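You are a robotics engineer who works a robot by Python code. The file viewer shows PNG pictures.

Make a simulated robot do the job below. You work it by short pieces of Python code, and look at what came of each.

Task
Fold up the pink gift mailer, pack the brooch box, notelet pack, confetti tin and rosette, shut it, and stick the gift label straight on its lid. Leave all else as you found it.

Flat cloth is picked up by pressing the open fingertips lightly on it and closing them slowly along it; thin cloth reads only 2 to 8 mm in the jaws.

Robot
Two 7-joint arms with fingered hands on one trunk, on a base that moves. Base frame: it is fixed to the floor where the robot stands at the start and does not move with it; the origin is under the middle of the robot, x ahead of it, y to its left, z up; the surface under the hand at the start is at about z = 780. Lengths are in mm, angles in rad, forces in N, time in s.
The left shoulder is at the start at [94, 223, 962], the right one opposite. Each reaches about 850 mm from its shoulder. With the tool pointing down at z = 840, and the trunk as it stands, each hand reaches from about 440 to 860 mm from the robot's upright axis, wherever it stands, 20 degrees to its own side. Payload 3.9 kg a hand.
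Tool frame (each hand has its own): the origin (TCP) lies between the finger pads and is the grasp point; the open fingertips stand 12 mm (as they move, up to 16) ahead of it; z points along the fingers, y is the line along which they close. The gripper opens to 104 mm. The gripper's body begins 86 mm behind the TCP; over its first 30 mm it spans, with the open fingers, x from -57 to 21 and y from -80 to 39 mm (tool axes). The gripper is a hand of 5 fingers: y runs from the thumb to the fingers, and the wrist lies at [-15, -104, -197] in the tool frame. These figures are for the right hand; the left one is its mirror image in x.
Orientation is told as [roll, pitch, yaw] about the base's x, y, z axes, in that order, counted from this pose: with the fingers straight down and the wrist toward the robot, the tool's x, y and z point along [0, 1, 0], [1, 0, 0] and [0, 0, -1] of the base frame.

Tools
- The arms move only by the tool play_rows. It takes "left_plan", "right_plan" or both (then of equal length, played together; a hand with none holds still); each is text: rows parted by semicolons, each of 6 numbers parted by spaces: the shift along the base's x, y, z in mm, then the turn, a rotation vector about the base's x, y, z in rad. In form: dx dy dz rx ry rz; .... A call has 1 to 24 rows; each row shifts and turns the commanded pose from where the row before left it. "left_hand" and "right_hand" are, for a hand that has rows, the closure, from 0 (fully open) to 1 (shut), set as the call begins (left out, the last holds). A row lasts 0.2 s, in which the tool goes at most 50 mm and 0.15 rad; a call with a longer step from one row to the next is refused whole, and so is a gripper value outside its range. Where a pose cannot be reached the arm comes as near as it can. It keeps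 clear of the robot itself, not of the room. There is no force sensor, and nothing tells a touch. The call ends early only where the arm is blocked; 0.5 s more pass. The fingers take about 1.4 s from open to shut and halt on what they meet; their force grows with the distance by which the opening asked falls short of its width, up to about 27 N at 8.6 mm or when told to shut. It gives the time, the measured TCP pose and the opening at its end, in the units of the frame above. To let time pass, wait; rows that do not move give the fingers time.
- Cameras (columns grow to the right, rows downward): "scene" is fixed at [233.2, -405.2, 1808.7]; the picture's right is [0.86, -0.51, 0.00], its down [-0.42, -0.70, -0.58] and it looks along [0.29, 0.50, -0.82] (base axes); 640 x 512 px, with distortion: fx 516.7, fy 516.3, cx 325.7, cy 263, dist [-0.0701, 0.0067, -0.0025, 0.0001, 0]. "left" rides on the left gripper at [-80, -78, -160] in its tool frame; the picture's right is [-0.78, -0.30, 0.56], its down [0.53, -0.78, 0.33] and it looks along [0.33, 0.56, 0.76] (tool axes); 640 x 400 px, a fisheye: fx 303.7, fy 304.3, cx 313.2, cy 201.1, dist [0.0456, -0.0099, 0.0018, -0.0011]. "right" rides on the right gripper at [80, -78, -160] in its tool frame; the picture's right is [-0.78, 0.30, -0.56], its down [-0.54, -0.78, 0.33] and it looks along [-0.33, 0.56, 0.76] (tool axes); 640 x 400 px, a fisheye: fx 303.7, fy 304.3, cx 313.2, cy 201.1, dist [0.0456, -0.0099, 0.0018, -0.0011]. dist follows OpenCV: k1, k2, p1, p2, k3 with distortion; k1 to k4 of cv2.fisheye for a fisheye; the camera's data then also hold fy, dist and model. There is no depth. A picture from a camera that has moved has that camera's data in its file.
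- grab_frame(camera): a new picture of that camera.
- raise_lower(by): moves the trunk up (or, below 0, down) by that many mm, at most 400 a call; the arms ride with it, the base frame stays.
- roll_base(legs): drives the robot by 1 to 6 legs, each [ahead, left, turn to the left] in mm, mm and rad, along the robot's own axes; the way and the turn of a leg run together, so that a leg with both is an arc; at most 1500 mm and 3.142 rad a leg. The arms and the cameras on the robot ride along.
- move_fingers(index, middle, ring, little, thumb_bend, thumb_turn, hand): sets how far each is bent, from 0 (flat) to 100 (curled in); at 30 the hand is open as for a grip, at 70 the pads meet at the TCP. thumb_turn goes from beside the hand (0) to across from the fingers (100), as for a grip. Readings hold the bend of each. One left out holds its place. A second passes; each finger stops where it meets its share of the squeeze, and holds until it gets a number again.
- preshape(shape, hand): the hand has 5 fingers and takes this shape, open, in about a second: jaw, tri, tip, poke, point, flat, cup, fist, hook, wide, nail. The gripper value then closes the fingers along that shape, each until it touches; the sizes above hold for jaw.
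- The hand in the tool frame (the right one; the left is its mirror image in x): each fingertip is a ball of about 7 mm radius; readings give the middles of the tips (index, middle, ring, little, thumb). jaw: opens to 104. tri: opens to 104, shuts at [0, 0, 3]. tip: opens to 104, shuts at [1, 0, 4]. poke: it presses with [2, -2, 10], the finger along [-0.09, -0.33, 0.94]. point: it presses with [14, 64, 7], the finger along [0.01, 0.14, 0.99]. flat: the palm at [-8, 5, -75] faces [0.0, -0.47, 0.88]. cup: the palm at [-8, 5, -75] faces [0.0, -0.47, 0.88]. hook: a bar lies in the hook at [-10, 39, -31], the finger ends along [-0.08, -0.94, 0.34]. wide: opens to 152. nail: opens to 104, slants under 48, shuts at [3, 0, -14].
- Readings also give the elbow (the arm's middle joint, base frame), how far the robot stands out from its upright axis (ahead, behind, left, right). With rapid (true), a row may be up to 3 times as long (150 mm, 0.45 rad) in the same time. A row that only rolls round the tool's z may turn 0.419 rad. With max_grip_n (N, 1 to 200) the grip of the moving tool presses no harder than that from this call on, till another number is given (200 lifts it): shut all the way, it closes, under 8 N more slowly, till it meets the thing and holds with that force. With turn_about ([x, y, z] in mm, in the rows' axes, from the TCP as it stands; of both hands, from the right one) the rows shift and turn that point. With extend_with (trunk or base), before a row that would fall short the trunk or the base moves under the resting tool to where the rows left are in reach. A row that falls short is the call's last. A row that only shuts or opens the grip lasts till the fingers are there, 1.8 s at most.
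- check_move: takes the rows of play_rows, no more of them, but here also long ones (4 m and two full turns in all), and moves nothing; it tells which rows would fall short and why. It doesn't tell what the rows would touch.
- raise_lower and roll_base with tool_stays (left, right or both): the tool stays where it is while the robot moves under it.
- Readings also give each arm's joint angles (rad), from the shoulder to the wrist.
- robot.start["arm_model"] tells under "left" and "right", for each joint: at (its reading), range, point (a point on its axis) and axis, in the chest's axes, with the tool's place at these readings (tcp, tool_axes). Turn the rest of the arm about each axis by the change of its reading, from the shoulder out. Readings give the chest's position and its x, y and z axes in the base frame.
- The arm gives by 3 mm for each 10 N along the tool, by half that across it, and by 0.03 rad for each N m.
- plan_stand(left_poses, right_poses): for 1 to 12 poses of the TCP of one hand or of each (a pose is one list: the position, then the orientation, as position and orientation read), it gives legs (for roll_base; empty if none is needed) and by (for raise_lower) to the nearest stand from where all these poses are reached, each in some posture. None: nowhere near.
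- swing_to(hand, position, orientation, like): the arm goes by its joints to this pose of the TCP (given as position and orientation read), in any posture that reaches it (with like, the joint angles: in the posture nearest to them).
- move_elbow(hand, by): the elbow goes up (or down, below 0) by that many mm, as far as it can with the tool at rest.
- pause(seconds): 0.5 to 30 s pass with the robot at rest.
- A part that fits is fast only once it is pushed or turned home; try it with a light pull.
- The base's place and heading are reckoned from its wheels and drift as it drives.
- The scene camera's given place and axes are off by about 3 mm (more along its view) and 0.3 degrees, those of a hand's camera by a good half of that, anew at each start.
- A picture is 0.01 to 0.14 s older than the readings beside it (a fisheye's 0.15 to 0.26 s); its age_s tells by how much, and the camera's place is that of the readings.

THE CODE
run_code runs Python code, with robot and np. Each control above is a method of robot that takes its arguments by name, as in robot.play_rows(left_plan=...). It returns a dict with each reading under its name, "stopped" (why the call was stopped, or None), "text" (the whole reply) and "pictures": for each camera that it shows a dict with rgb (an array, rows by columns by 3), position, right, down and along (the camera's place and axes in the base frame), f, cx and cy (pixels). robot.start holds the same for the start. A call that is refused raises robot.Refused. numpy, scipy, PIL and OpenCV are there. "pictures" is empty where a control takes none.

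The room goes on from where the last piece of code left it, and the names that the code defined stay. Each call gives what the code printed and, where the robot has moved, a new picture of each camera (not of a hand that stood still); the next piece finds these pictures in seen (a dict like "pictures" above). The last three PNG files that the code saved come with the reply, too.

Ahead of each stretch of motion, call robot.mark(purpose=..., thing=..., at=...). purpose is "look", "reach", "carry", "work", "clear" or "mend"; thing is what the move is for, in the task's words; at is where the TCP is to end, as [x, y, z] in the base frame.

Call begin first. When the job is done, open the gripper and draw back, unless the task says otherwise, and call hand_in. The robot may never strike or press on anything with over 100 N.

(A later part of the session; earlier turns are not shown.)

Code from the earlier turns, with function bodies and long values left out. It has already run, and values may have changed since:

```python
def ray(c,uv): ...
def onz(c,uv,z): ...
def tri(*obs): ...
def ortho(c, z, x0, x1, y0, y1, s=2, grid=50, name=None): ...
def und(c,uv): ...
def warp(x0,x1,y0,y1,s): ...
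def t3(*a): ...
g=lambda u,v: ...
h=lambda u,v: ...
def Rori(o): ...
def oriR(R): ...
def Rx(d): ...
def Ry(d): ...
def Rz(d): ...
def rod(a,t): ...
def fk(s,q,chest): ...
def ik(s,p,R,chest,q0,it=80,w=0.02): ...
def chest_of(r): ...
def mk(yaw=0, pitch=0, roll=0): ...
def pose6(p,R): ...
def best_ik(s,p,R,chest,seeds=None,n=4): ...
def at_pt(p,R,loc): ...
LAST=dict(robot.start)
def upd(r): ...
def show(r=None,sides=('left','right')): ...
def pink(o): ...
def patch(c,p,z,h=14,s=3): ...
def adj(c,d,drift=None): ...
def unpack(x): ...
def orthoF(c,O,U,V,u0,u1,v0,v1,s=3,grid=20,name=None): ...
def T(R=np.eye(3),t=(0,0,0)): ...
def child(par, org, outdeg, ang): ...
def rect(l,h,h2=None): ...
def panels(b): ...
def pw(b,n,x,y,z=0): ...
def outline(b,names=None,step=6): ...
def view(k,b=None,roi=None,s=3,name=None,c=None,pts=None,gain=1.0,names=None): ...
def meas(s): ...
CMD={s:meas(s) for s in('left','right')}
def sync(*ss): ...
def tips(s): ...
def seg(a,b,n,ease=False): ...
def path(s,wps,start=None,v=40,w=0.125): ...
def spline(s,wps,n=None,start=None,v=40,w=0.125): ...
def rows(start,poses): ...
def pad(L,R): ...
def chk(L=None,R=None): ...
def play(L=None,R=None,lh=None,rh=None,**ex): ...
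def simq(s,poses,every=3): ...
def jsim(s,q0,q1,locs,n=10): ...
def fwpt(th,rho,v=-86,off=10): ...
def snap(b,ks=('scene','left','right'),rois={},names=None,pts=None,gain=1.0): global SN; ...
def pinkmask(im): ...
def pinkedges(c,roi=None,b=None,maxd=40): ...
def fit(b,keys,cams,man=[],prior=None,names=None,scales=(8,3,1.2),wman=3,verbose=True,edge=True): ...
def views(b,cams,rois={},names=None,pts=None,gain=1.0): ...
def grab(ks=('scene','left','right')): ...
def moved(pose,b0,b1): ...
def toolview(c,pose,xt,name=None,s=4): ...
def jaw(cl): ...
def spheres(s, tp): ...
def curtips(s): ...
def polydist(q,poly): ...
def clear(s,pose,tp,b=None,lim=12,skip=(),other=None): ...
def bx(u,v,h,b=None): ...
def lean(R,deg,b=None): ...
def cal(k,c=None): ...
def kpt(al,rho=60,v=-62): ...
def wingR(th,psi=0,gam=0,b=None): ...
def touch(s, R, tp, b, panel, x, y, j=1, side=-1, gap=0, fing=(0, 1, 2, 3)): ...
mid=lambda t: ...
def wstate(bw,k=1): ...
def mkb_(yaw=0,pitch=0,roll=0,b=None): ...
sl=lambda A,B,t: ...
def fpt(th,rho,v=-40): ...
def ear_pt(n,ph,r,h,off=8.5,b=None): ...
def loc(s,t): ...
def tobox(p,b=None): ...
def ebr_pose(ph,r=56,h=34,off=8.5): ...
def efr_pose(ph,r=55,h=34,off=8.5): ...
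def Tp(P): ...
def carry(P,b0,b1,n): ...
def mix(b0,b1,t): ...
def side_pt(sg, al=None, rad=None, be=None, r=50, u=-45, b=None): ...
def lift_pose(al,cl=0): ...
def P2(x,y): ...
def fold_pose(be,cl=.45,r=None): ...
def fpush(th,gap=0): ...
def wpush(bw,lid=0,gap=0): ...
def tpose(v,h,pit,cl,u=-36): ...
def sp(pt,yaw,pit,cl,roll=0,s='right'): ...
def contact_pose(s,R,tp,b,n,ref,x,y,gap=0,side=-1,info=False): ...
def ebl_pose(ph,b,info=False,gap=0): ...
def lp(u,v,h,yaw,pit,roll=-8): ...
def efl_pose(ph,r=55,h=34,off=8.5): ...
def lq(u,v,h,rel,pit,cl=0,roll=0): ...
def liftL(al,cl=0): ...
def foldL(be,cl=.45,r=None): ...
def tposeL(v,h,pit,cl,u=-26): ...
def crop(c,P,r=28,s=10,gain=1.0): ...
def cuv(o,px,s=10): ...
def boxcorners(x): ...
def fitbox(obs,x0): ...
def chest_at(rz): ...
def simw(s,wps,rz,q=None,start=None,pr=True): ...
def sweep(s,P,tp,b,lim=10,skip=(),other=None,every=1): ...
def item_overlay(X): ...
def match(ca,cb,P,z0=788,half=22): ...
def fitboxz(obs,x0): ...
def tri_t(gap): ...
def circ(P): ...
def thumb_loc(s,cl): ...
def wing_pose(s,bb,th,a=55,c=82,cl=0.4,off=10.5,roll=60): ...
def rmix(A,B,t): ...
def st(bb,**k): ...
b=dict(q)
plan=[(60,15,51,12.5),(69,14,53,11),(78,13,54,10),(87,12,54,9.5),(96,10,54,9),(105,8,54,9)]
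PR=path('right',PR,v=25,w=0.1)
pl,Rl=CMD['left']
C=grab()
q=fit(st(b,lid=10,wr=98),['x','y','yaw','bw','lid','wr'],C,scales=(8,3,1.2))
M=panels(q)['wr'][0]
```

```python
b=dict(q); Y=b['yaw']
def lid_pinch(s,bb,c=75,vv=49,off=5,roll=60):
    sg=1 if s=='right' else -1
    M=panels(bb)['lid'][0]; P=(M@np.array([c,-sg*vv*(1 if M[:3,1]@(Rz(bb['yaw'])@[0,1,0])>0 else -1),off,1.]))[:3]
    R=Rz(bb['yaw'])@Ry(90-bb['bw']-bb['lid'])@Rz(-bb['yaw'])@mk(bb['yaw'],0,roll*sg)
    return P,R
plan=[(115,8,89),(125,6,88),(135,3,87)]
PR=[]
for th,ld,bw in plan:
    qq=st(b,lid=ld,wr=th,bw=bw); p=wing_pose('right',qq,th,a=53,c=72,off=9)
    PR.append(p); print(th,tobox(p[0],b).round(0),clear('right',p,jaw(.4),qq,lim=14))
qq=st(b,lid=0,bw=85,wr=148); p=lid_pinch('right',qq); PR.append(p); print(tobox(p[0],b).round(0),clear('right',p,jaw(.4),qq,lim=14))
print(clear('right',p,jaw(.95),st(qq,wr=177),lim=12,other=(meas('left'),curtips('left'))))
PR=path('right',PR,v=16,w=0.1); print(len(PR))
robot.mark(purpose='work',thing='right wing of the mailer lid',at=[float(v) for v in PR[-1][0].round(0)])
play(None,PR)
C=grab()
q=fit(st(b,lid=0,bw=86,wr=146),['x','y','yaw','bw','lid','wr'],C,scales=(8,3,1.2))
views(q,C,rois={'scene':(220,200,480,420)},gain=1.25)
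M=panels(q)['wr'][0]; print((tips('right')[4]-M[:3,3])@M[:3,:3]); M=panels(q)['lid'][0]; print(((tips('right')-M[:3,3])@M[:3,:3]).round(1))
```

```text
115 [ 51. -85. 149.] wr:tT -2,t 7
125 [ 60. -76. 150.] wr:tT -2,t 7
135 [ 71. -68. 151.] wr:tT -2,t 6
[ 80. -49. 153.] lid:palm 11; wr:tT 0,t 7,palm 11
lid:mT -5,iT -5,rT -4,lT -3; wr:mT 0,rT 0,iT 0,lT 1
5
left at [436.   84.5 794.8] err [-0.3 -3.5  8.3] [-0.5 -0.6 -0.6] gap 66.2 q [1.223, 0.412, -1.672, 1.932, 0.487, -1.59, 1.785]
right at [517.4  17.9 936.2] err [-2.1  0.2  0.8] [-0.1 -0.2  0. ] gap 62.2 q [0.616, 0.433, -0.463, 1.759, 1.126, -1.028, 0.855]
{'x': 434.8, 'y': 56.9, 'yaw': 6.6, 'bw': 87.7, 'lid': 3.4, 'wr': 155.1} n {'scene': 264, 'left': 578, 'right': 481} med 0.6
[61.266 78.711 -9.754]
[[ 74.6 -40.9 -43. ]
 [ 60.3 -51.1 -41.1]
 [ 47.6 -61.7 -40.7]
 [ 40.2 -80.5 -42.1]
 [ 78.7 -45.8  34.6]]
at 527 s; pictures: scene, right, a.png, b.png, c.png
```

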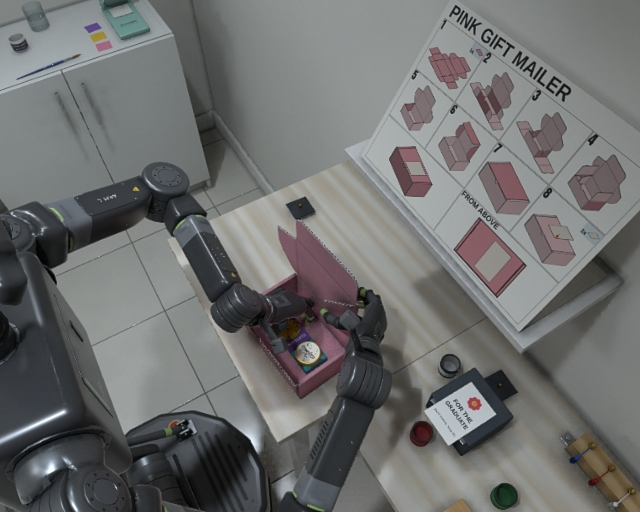

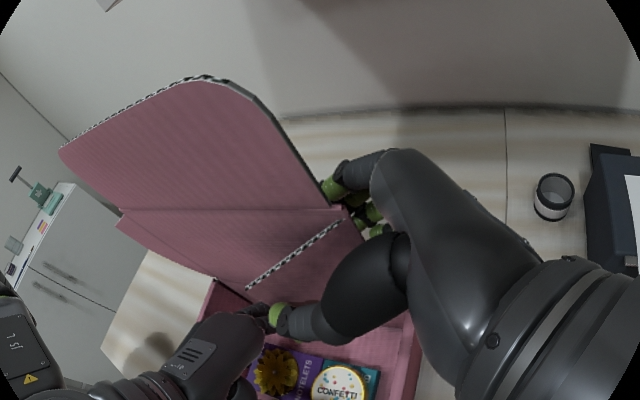

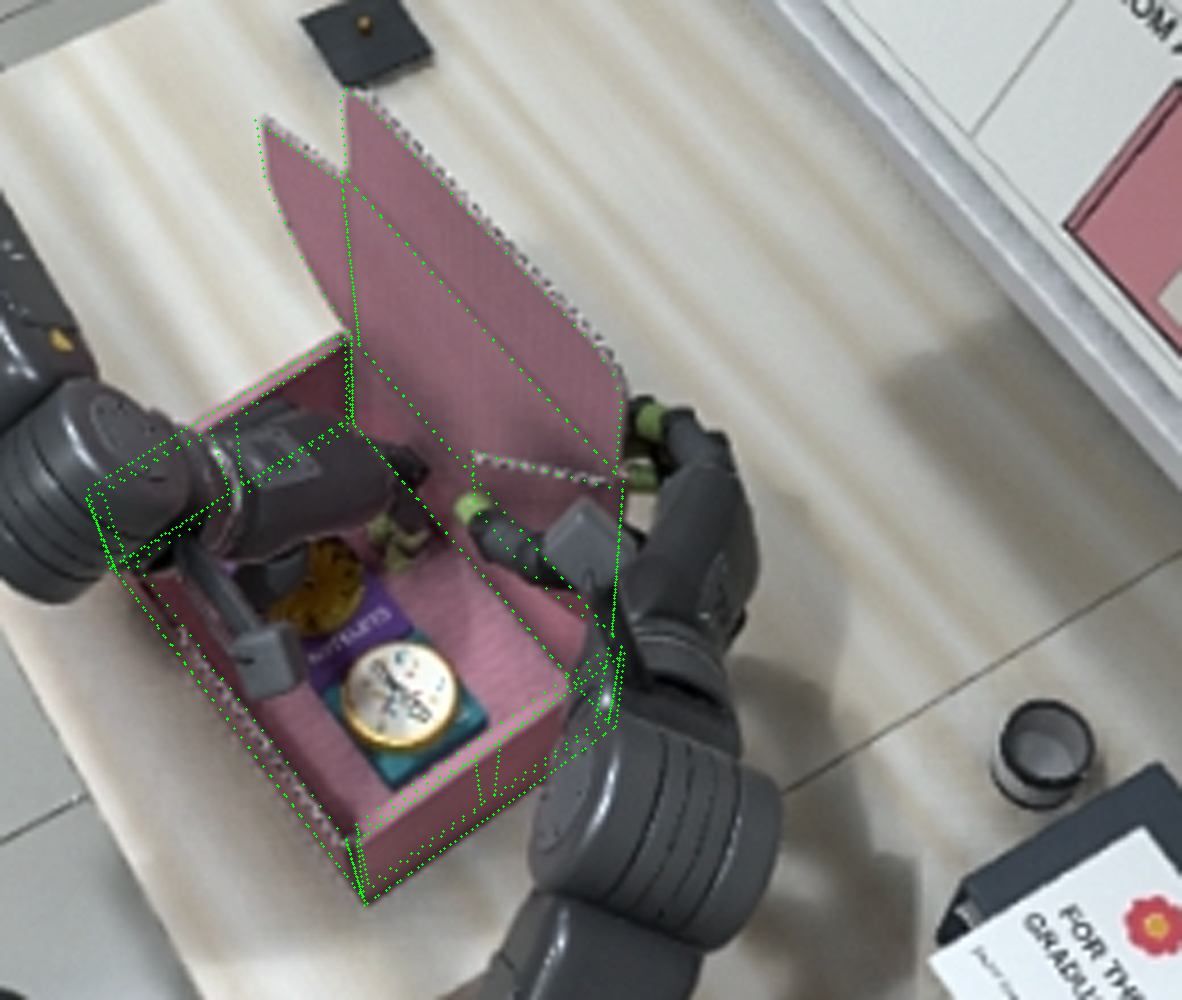

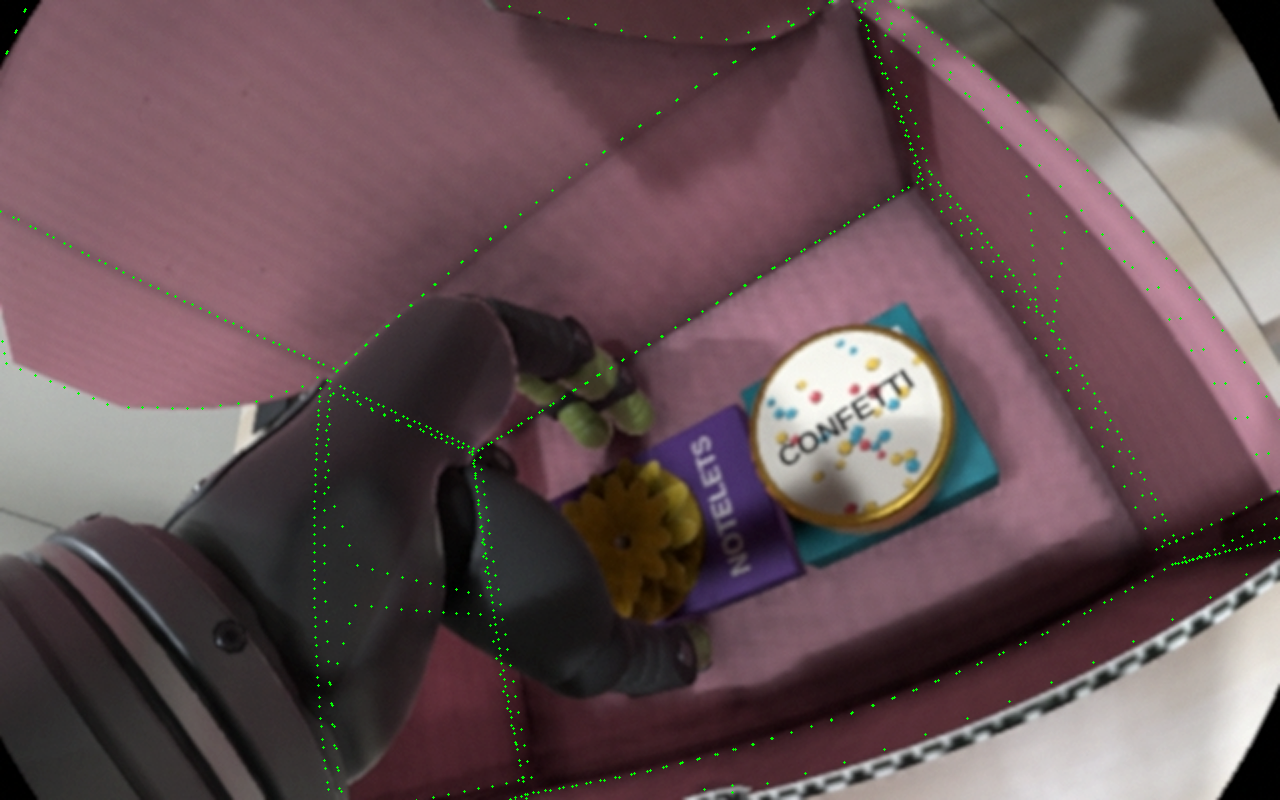

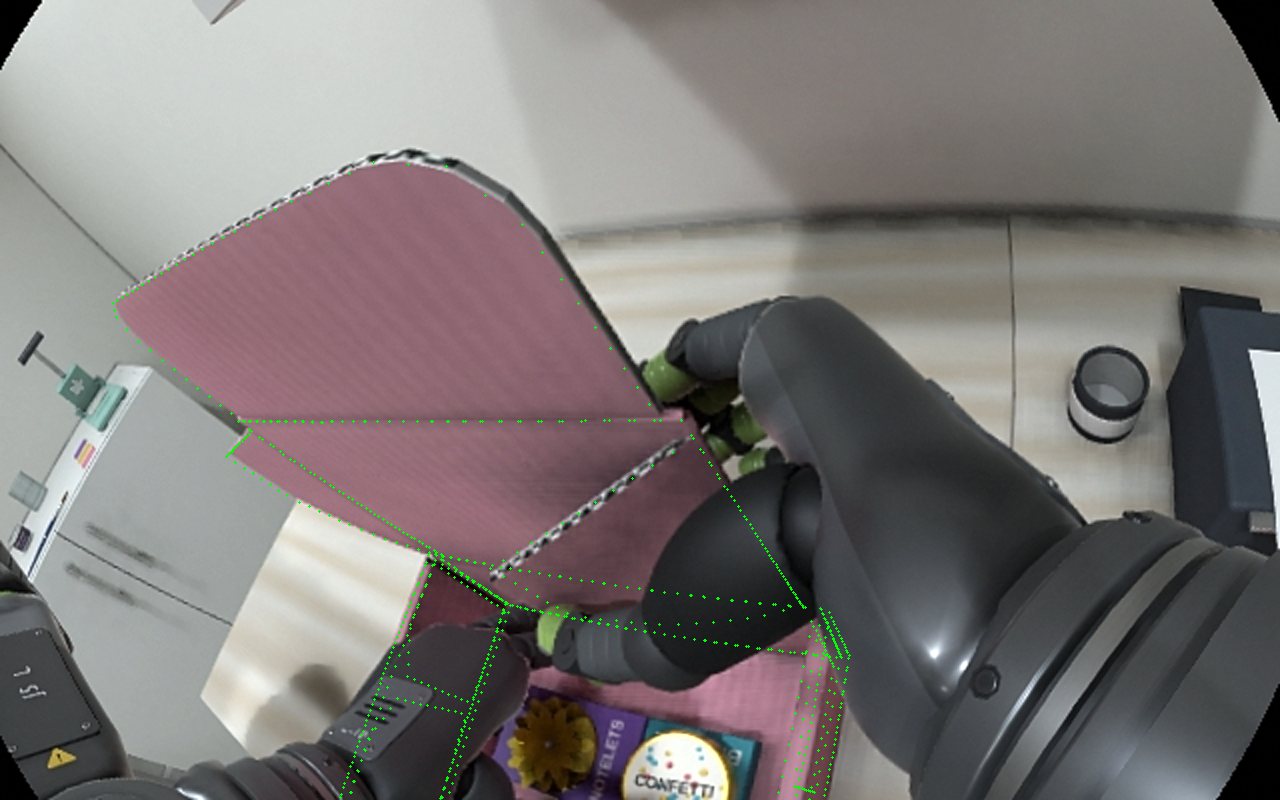

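```python
b=dict(q); Y=b['yaw']
play(None,[CMD['right']],rh=1.0,max_grip_n=18)
tR=LAST['clock']
print(LAST['right_fingertips'],LAST['right_bend'])
C=grab()
q=fit(st(b,wr=175),['x','y','yaw','bw','lid','wr'],C,scales=(8,3,1.2))
views(q,C,rois={'scene':(220,200,480,420)},gain=1.25)
M=panels(q)['lid'][0]; print(((tips('right')-M[:3,3])@M[:3,:3]).round(1))
```

```text
left at [436.1  84.6 794.8] err [-0.2 -3.4  8.3] [-0.5 -0.6 -0.6] gap 66.2 q [1.223, 0.412, -1.672, 1.932, 0.487, -1.59, 1.785]
right at [517.3  18.5 935.7] err [-2.2  0.8  0.3] [-0.2 -0.2  0.1] gap 13.0 q [0.616, 0.433, -0.464, 1.756, 1.124, -1.026, 0.853]
[[5.0, -2.3, 2.2], [-11.3, 4.6, 1.9], [-26.8, 3.0, 0.5], [-42.8, 2.7, -11.6], [0.0, -23.1, 2.8]] [72.0, 71.0, 71.0, 71.0, 58.0, 100.0]
{'x': 433.3, 'y': 58.5, 'yaw': 6.8, 'bw': 85.6, 'lid': 9.3, 'wr': 166.7} n {'scene': 257, 'left': 500, 'right': 441} med 0.63
[[ 78.6 -45.2  -6. ]
 [ 63.7 -53.7 -10.5]
 [ 51.5 -62.7  -6.8]
 [ 43.9 -81.2  -5.1]
 [ 77.6 -47.2  15.2]]
at 529 s; pictures: scene, right, a.png, b.png, c.png
```

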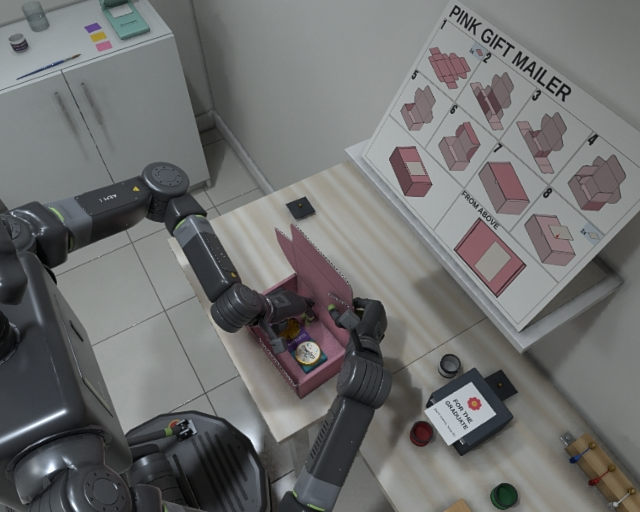

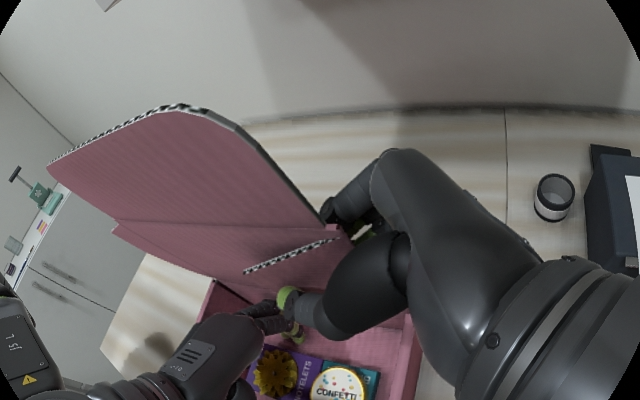

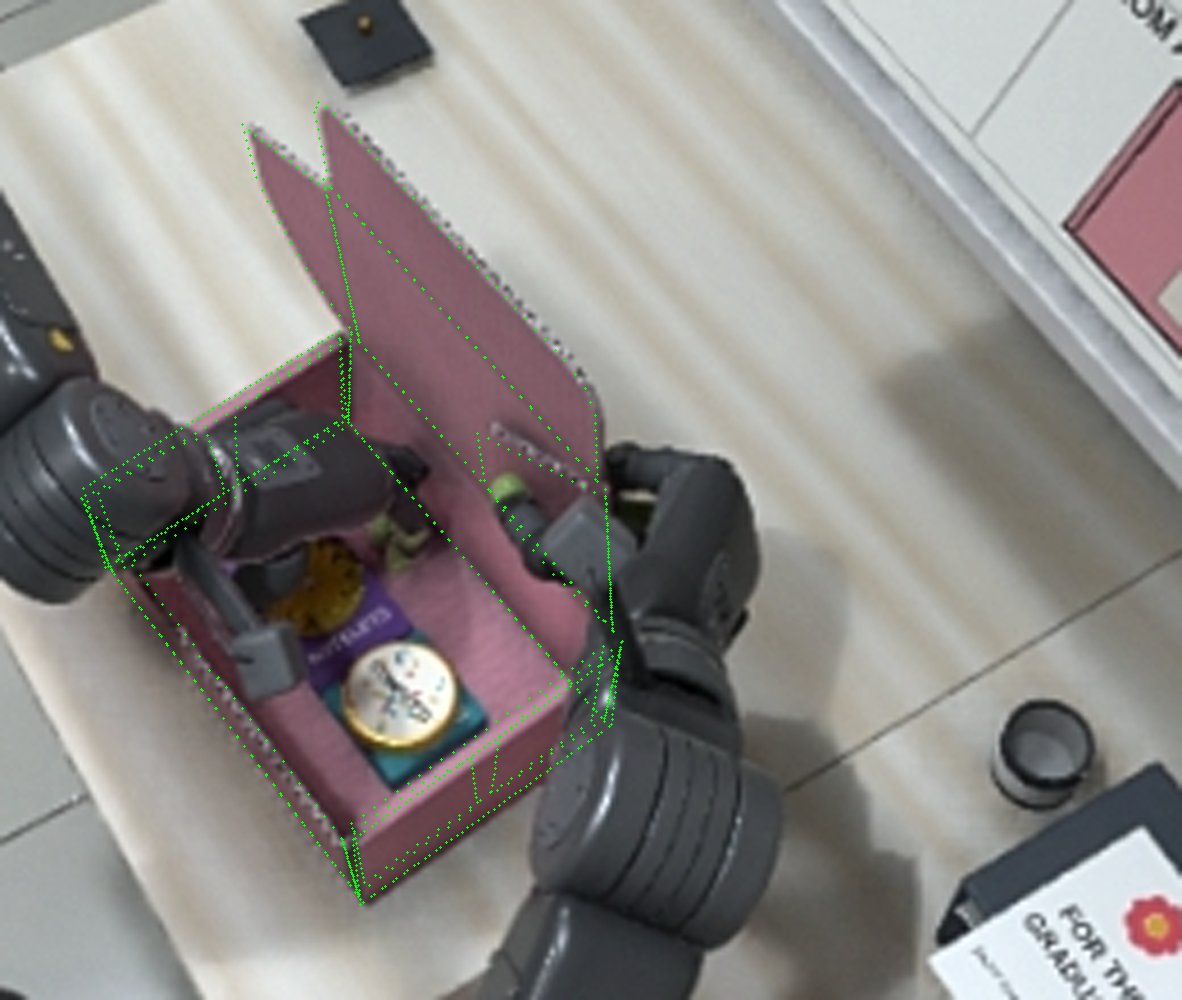

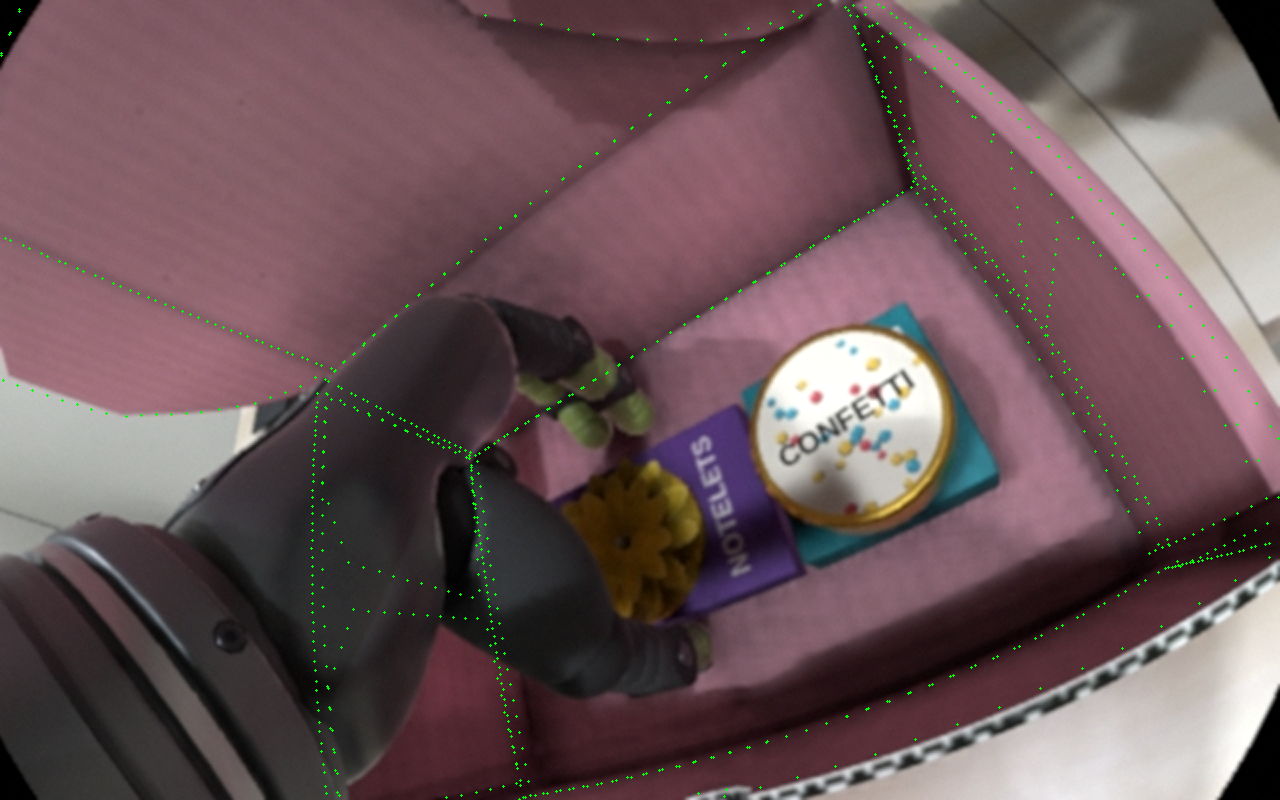

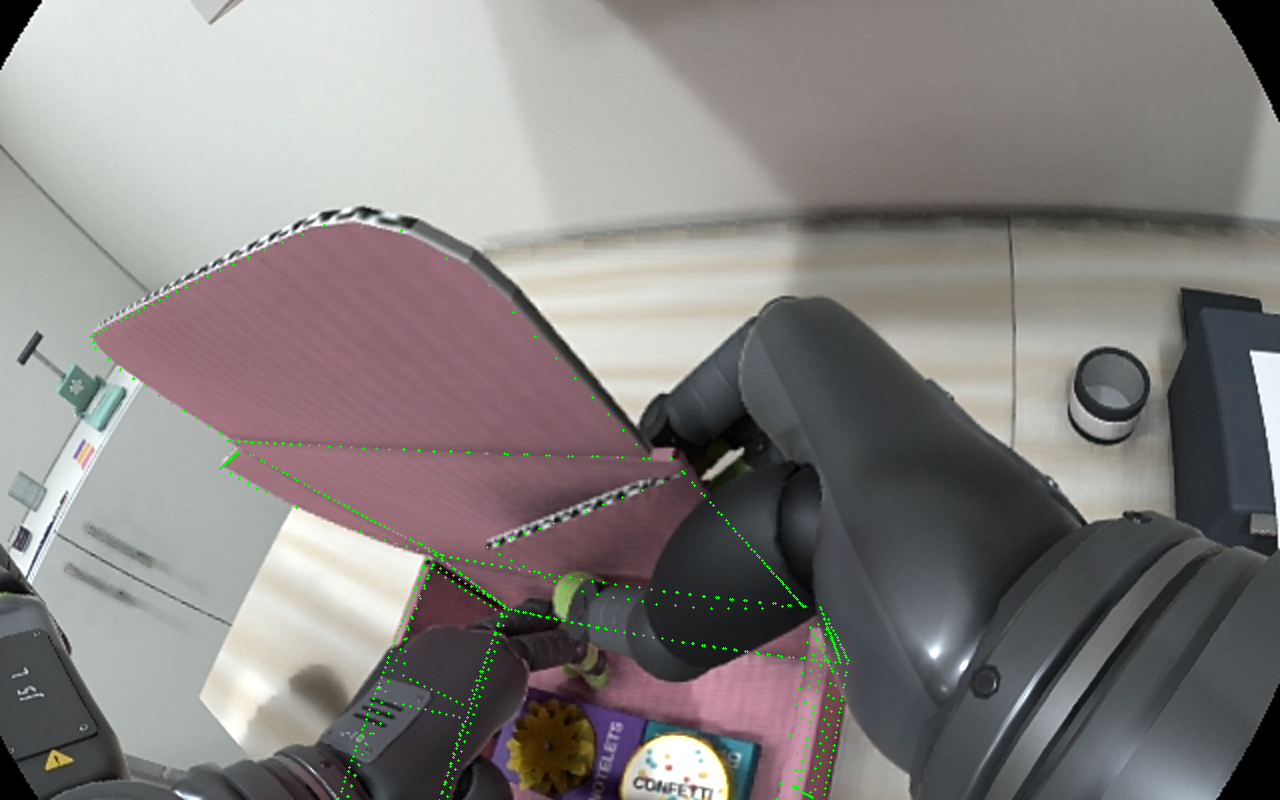

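```python
b=st(q,x=434.3,y=57.4); Y=b['yaw']; du_=Rz(Y)@np.array([1.,0,0]); dv_=Rz(Y)@np.array([0,1.,0])
bp=st(b,bw=85,lid=0)
WL=wing_pose('left',bp,0,a=54,c=70); RW=WL[1]; Rl=CMD['left'][1]
pl=CMD['left'][0]
PL=spline('left',[(np.r_[pl[:2],835],Rl),(bx(-8,50,108,b),Rl),(bx(-8,160,135,b),rmix(Rl,RW,0.3)),(bx(45,232,145,b),rmix(Rl,RW,0.7)),(WL[0]+du_*16+dv_*55,RW)],v=38)
print(len(PL)); sweep('left',PL,tri_t(68),bp,lim=14,skip=('base',))
arc=[wing_pose('left',bp,th,a=54,c=70) for th in range(0,141,20)]
simq('left',PL+path('left',arc,start=PL[-1]),every=2)
chk(PL)
```

```text
13
left 0 [436.  88. 822.] bw:m 7,i 13; lid:m 7,i 13
left 1 [432.  91. 858.] lid:m 14
1 [ 1.32  0.44 -1.58  2.02  0.63 -1.7   1.75] 0.0 0.0 elb [ 313.  388. 1063.] wr [ 327.   85. 1055.]
3 [ 1.35  0.63 -1.49  2.22  0.71 -1.67  1.74] 0.0 0.0 elb [ 289.  443. 1082.] wr [ 308.  141. 1098.]
5 [ 1.29  1.04 -1.39  2.35  0.76 -1.32  1.64] 0.0 0.0 elb [ 194.  540. 1098.] wr [ 298.  256. 1104.]
7 [ 1.21  1.34 -1.35  2.27  0.95 -0.85  1.46] 0.0 0.0 elb [ 108.  581. 1122.] wr [ 307.  354. 1094.]
9 [ 1.18  1.4  -1.37  2.05  1.33 -0.51  1.13] 0.0 0.0 elb [  90.  586. 1126.] wr [ 338.  421. 1070.]
11 [ 1.14  1.25 -1.34  1.76  1.88 -0.4   0.66] 0.0 0.0 elb [ 131.  571. 1102.] wr [ 399.  444. 1039.]
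13 [ 1.15  1.1  -1.34  1.63  2.01 -0.36  0.57] 0.1 0.0 elb [ 170.  550. 1082.] wr [ 437.  419. 1021.]
15 [ 1.26  1.12 -1.52  1.77  1.76 -0.25  0.87] 0.0 0.0 elb [ 170.  554. 1099.] wr [ 413.  389. 1023.]
17 [ 1.32  1.16 -1.62  1.91  1.27 -0.2   1.39] 0.0 0.0 elb [ 163.  559. 1109.] wr [ 383.  367. 1026.]
19 [ 1.18  1.1  -1.45  1.98  0.91 -0.31  1.71] 0.0 0.0 elb [ 172.  550. 1085.] wr [ 374.  331. 1027.]
21 [ 1.15  0.98 -1.4   1.93  0.82 -0.39  1.79] 0.0 0.0 elb [ 199.  529. 1068.] wr [ 390.  297. 1026.]
every row is in reach
left fingertips at the last pose, as now bent (base frame): [[595.0, 277.0, 929.0], [597.0, 287.0, 915.0], [544.0, 341.0, 935.0], [541.0, 351.0, 929.0], [515.0, 273.0, 928.0]]
at 529 s; pictures: scene
```

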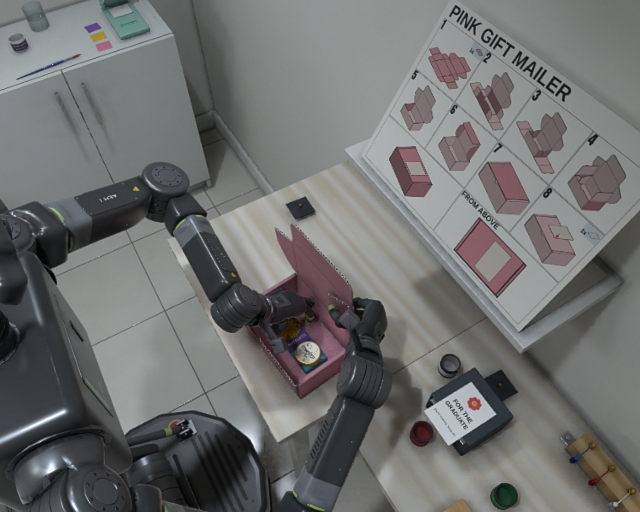

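```python
pr,Rr=CMD['right']
robot.mark(purpose='work',thing='mailer lid (hold it upright)',at=[float(v) for v in (pr+du_*13).round(0)])
play(None,[(pr+du_*7,Rr),(pr+du_*13+[0,0,-1],Rr),(pr+du_*13+[0,0,-5],Rr)])
print(LAST['right_fingertips'])
robot.mark(purpose='reach',thing='left wing of the mailer lid',at=[float(v) for v in PL[-1][0].round(0)])
play(PL)
upd(robot.preshape(shape='jaw',hand='left'))
upd(robot.move_elbow(hand='left',by=-150)); show()
C=grab()
q=fit(st(bp,wr=172),['x','y','yaw','bw','lid','wr','wl','fw'],C,scales=(8,3,1.2))
views(q,C,rois={'scene':(200,180,480,420)},gain=1.25)
print(LAST['right_fingertips'],LAST['clock']-tR)
```

```text
left at [435.9  84.6 794.8] err [-0.4 -3.4  8.3] [-0.5 -0.6 -0.6] gap 66.2 q [1.223, 0.412, -1.672, 1.93, 0.489, -1.588, 1.785]
right at [531.2  18.6 936. ] err [-1.2 -0.7  5.6] [ 0.1 -0.2 -0.1] gap 1.6 q [0.648, 0.414, -0.468, 1.693, 1.145, -1.019, 0.817]
[[6.3, -3.2, 1.9], [-11.4, -1.8, 3.2], [-26.7, 0.7, -1.3], [-41.6, -0.7, -12.9], [2.4, -23.3, 3.4]]
left at [559.7 278.4 927.1] err [ 1.  -3.6  0.3] [ 0.2 -0.2  0.1] gap 69.0 q [1.082, 1.121, -1.243, 1.59, 2.073, -0.429, 0.469]
right at [533.   19.1 935.3] err [ 0.6 -0.2  4.9] [ 0.1 -0.2 -0.1] gap 1.7 q [0.649, 0.414, -0.466, 1.693, 1.147, -1.021, 0.819]
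stopped: None t 537.2
left [559.6, 278.8, 927.1] [-1.047, 0.086, 0.118] gap 96.8 q [0.499, 0.653, -0.127, 1.59, 1.368, -1.051, 0.607] elb [155.6, 465.5, 921.4]
right [532.9, 19.1, 935.3] [1.049, 0.084, 0.115] gap 1.7 q [0.649, 0.414, -0.468, 1.695, 1.147, -1.021, 0.82] elb [212.3, -302.1, 910.8]
{'x': 433.1, 'y': 57.0, 'yaw': 6.4, 'bw': 83.2, 'lid': 6.0, 'wr': 176.8, 'wl': 0.8, 'fw': 111.1} n {'scene': 317, 'left': 194, 'right': 558} med 0.66
[[7.1, -4.6, 2.0], [-11.2, -3.0, 1.9], [-26.7, 0.7, -1.3], [-42.5, 0.6, -12.8], [0.1, -22.8, 1.7]] 8.0
at 539 s; pictures: scene, right, left, a.png, b.png, c.png
```

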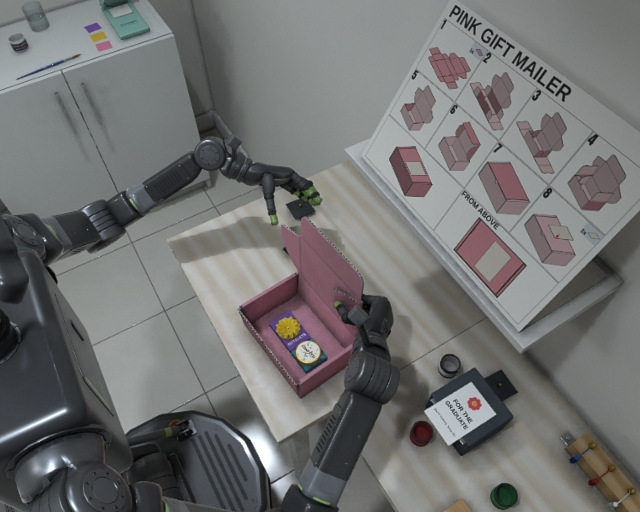

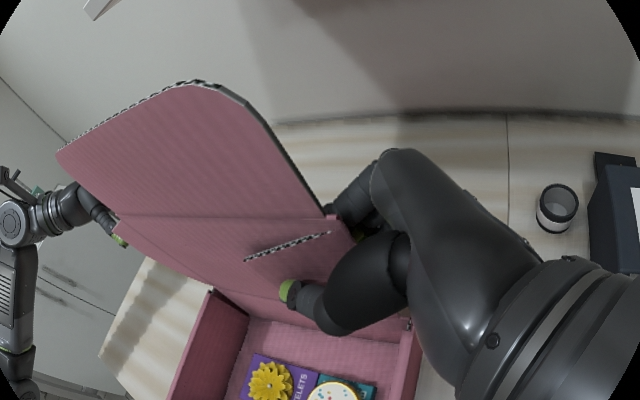

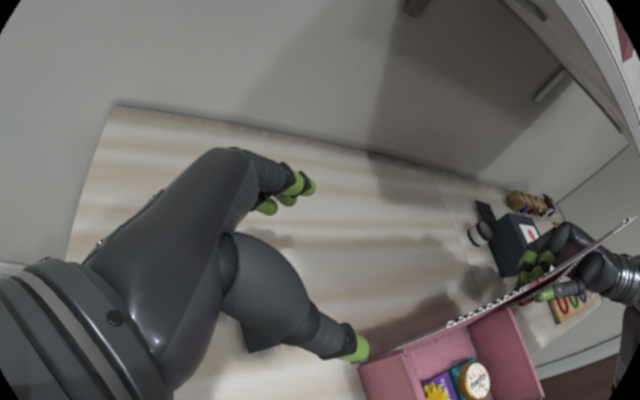

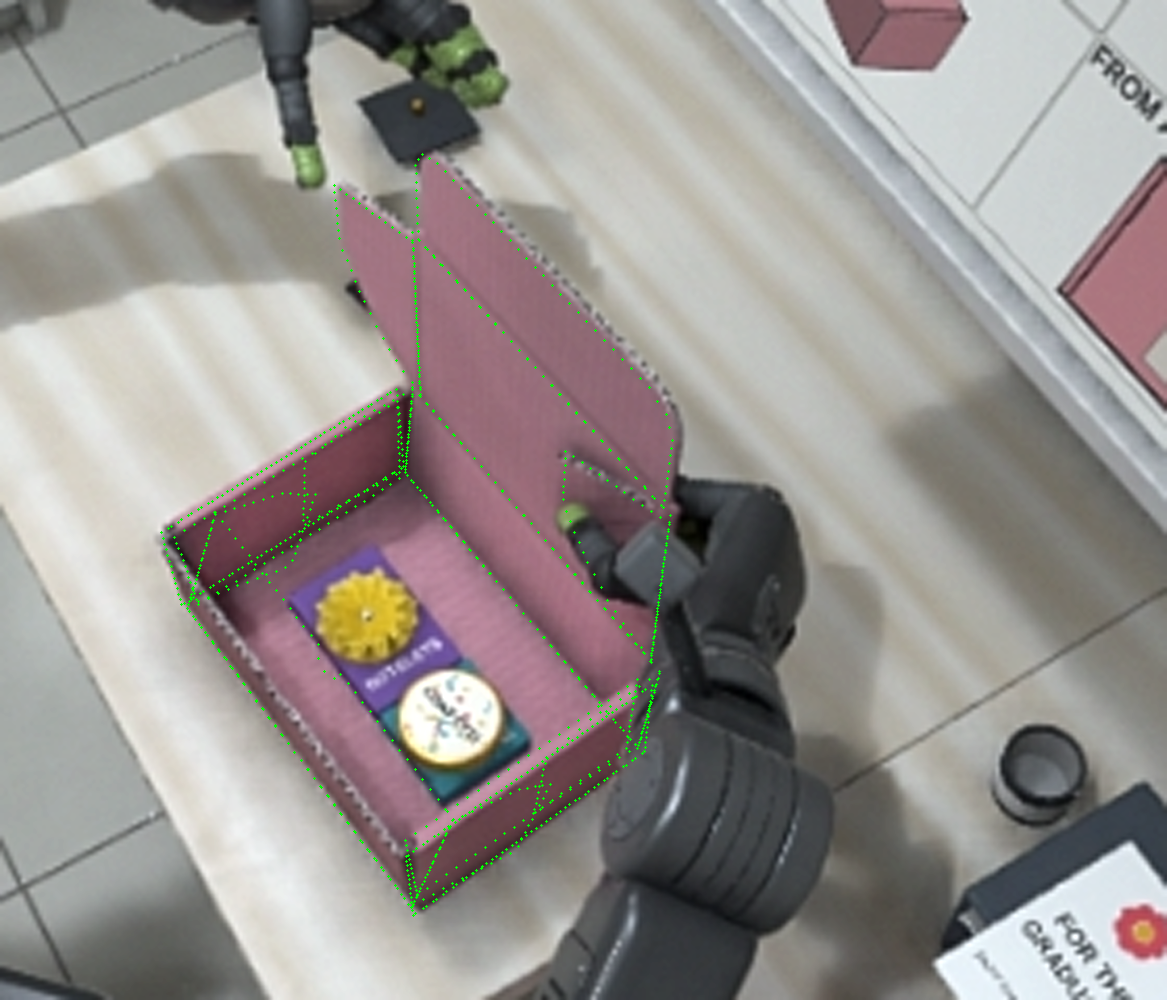

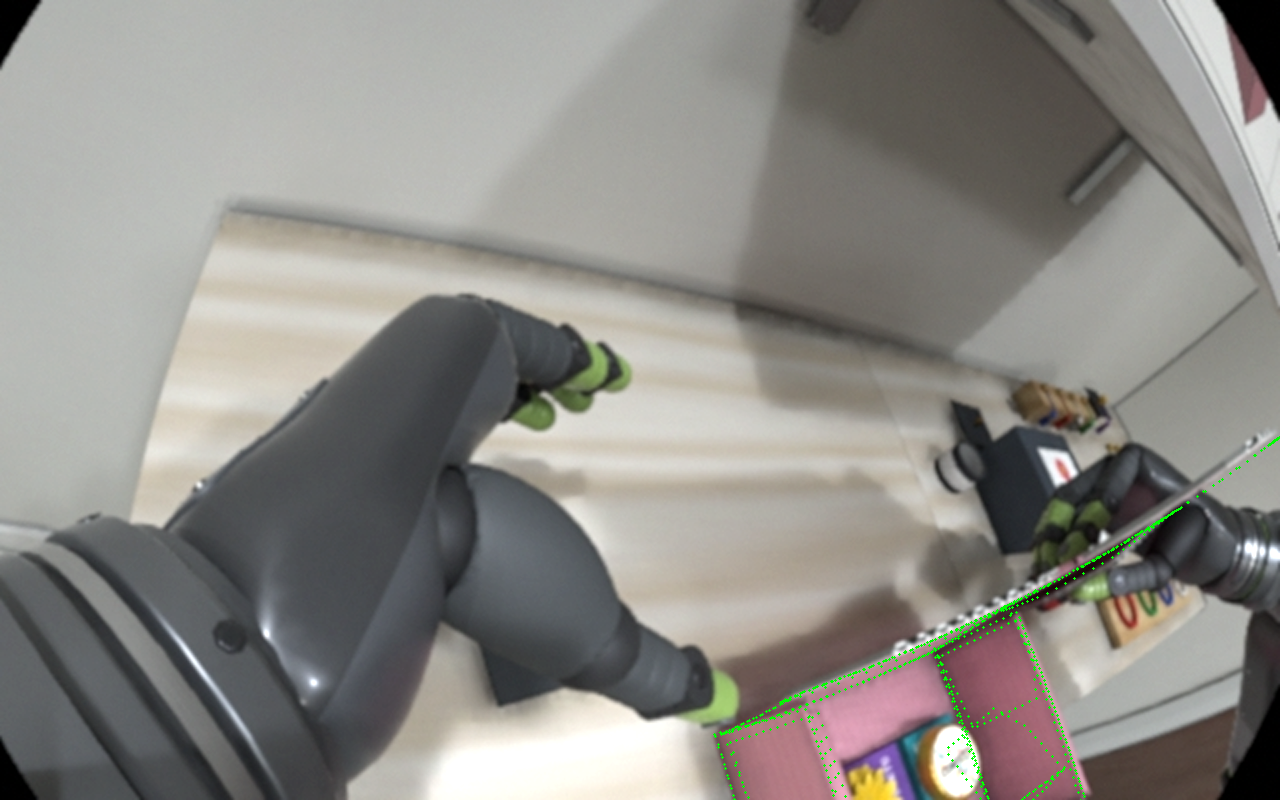

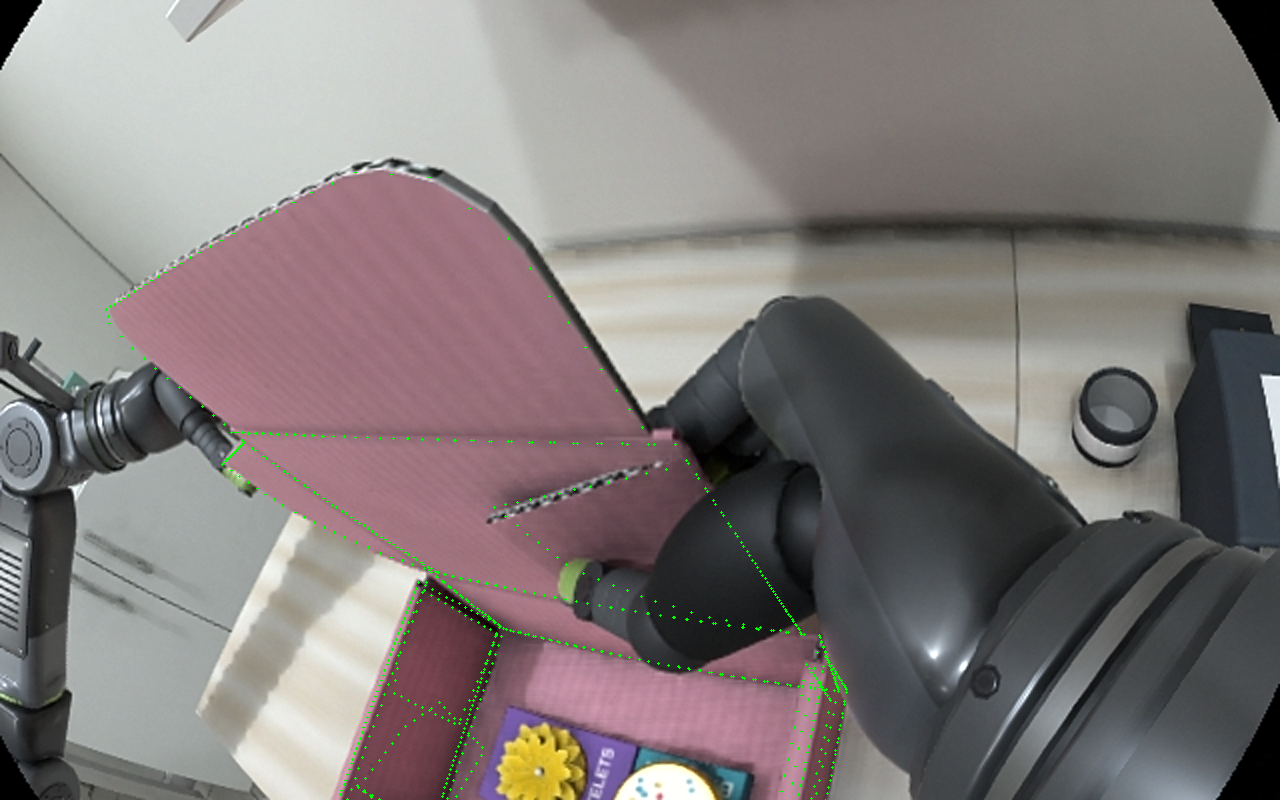

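```python
b=st(q,fw=86.5); Y=b['yaw']; du_=Rz(Y)@np.array([1.,0,0]); dv_=Rz(Y)@np.array([0,1.,0])
WL=wing_pose('left',b,0,a=54,c=70); pl,Rl=CMD['left']
print(tobox(pl,b).round(0),tobox(WL[0],b).round(0))
A=WL[0]+du_*15
PL=[(pl+(A+dv_*48-pl)*t,rmix(Rl,WL[1],t)) for t in(.3,.65,1)]+[(A+dv_*24,WL[1]),(A+dv_*4-du_*2,WL[1]),(WL[0]+du_*6,WL[1])]
arc=[wing_pose('left',b,th,a=54,c=70,off=13 if th<30 else 11) for th in (4,12,21,30,40,50)]
sweep('left',PL[2:5],jaw(.4),b,lim=8)
robot.mark(purpose='work',thing='left wing of the mailer lid',at=[float(v) for v in arc[-1][0].round(0)])
play(PL+arc,lh=0.4)
C=grab()
q=fit(st(b,wl=45),['x','y','yaw','bw','lid','wl'],C,scales=(8,3,1.2))
views(q,C,rois={'scene':(200,180,480,420)},gain=1.25)
M=panels(q)['wl'][0]; print((tips('left')[4]-M[:3,3])@M[:3,:3],LAST['clock']-tR)
```

```text
[150. 210. 144.] [131. 153. 148.]
left 2 [559. 229. 930.] wl:t 7
left at [502.6 207.4 932.8] err [-0.8 -0.8  1.7] [-0.2 -0.2  0.3] gap 63.1 q [0.319, 0.618, -0.143, 1.927, 1.164, -0.953, 0.812]
right at [530.8  21.4 936.2] err [-1.6  2.1  5.8] [ 0.2 -0.2  0.4] gap 1.9 q [0.649, 0.414, -0.468, 1.691, 1.155, -1.021, 0.808]
{'x': 418.5, 'y': 38.9, 'yaw': 17.0, 'bw': 78.8, 'lid': 7.3, 'wl': 17.8} n {'scene': 283, 'left': 425, 'right': 534} med 0.78
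[ 42.622 -72.876 -12.057] 13.0
at 542 s; pictures: scene, left, a.png, b.png, c.png
```

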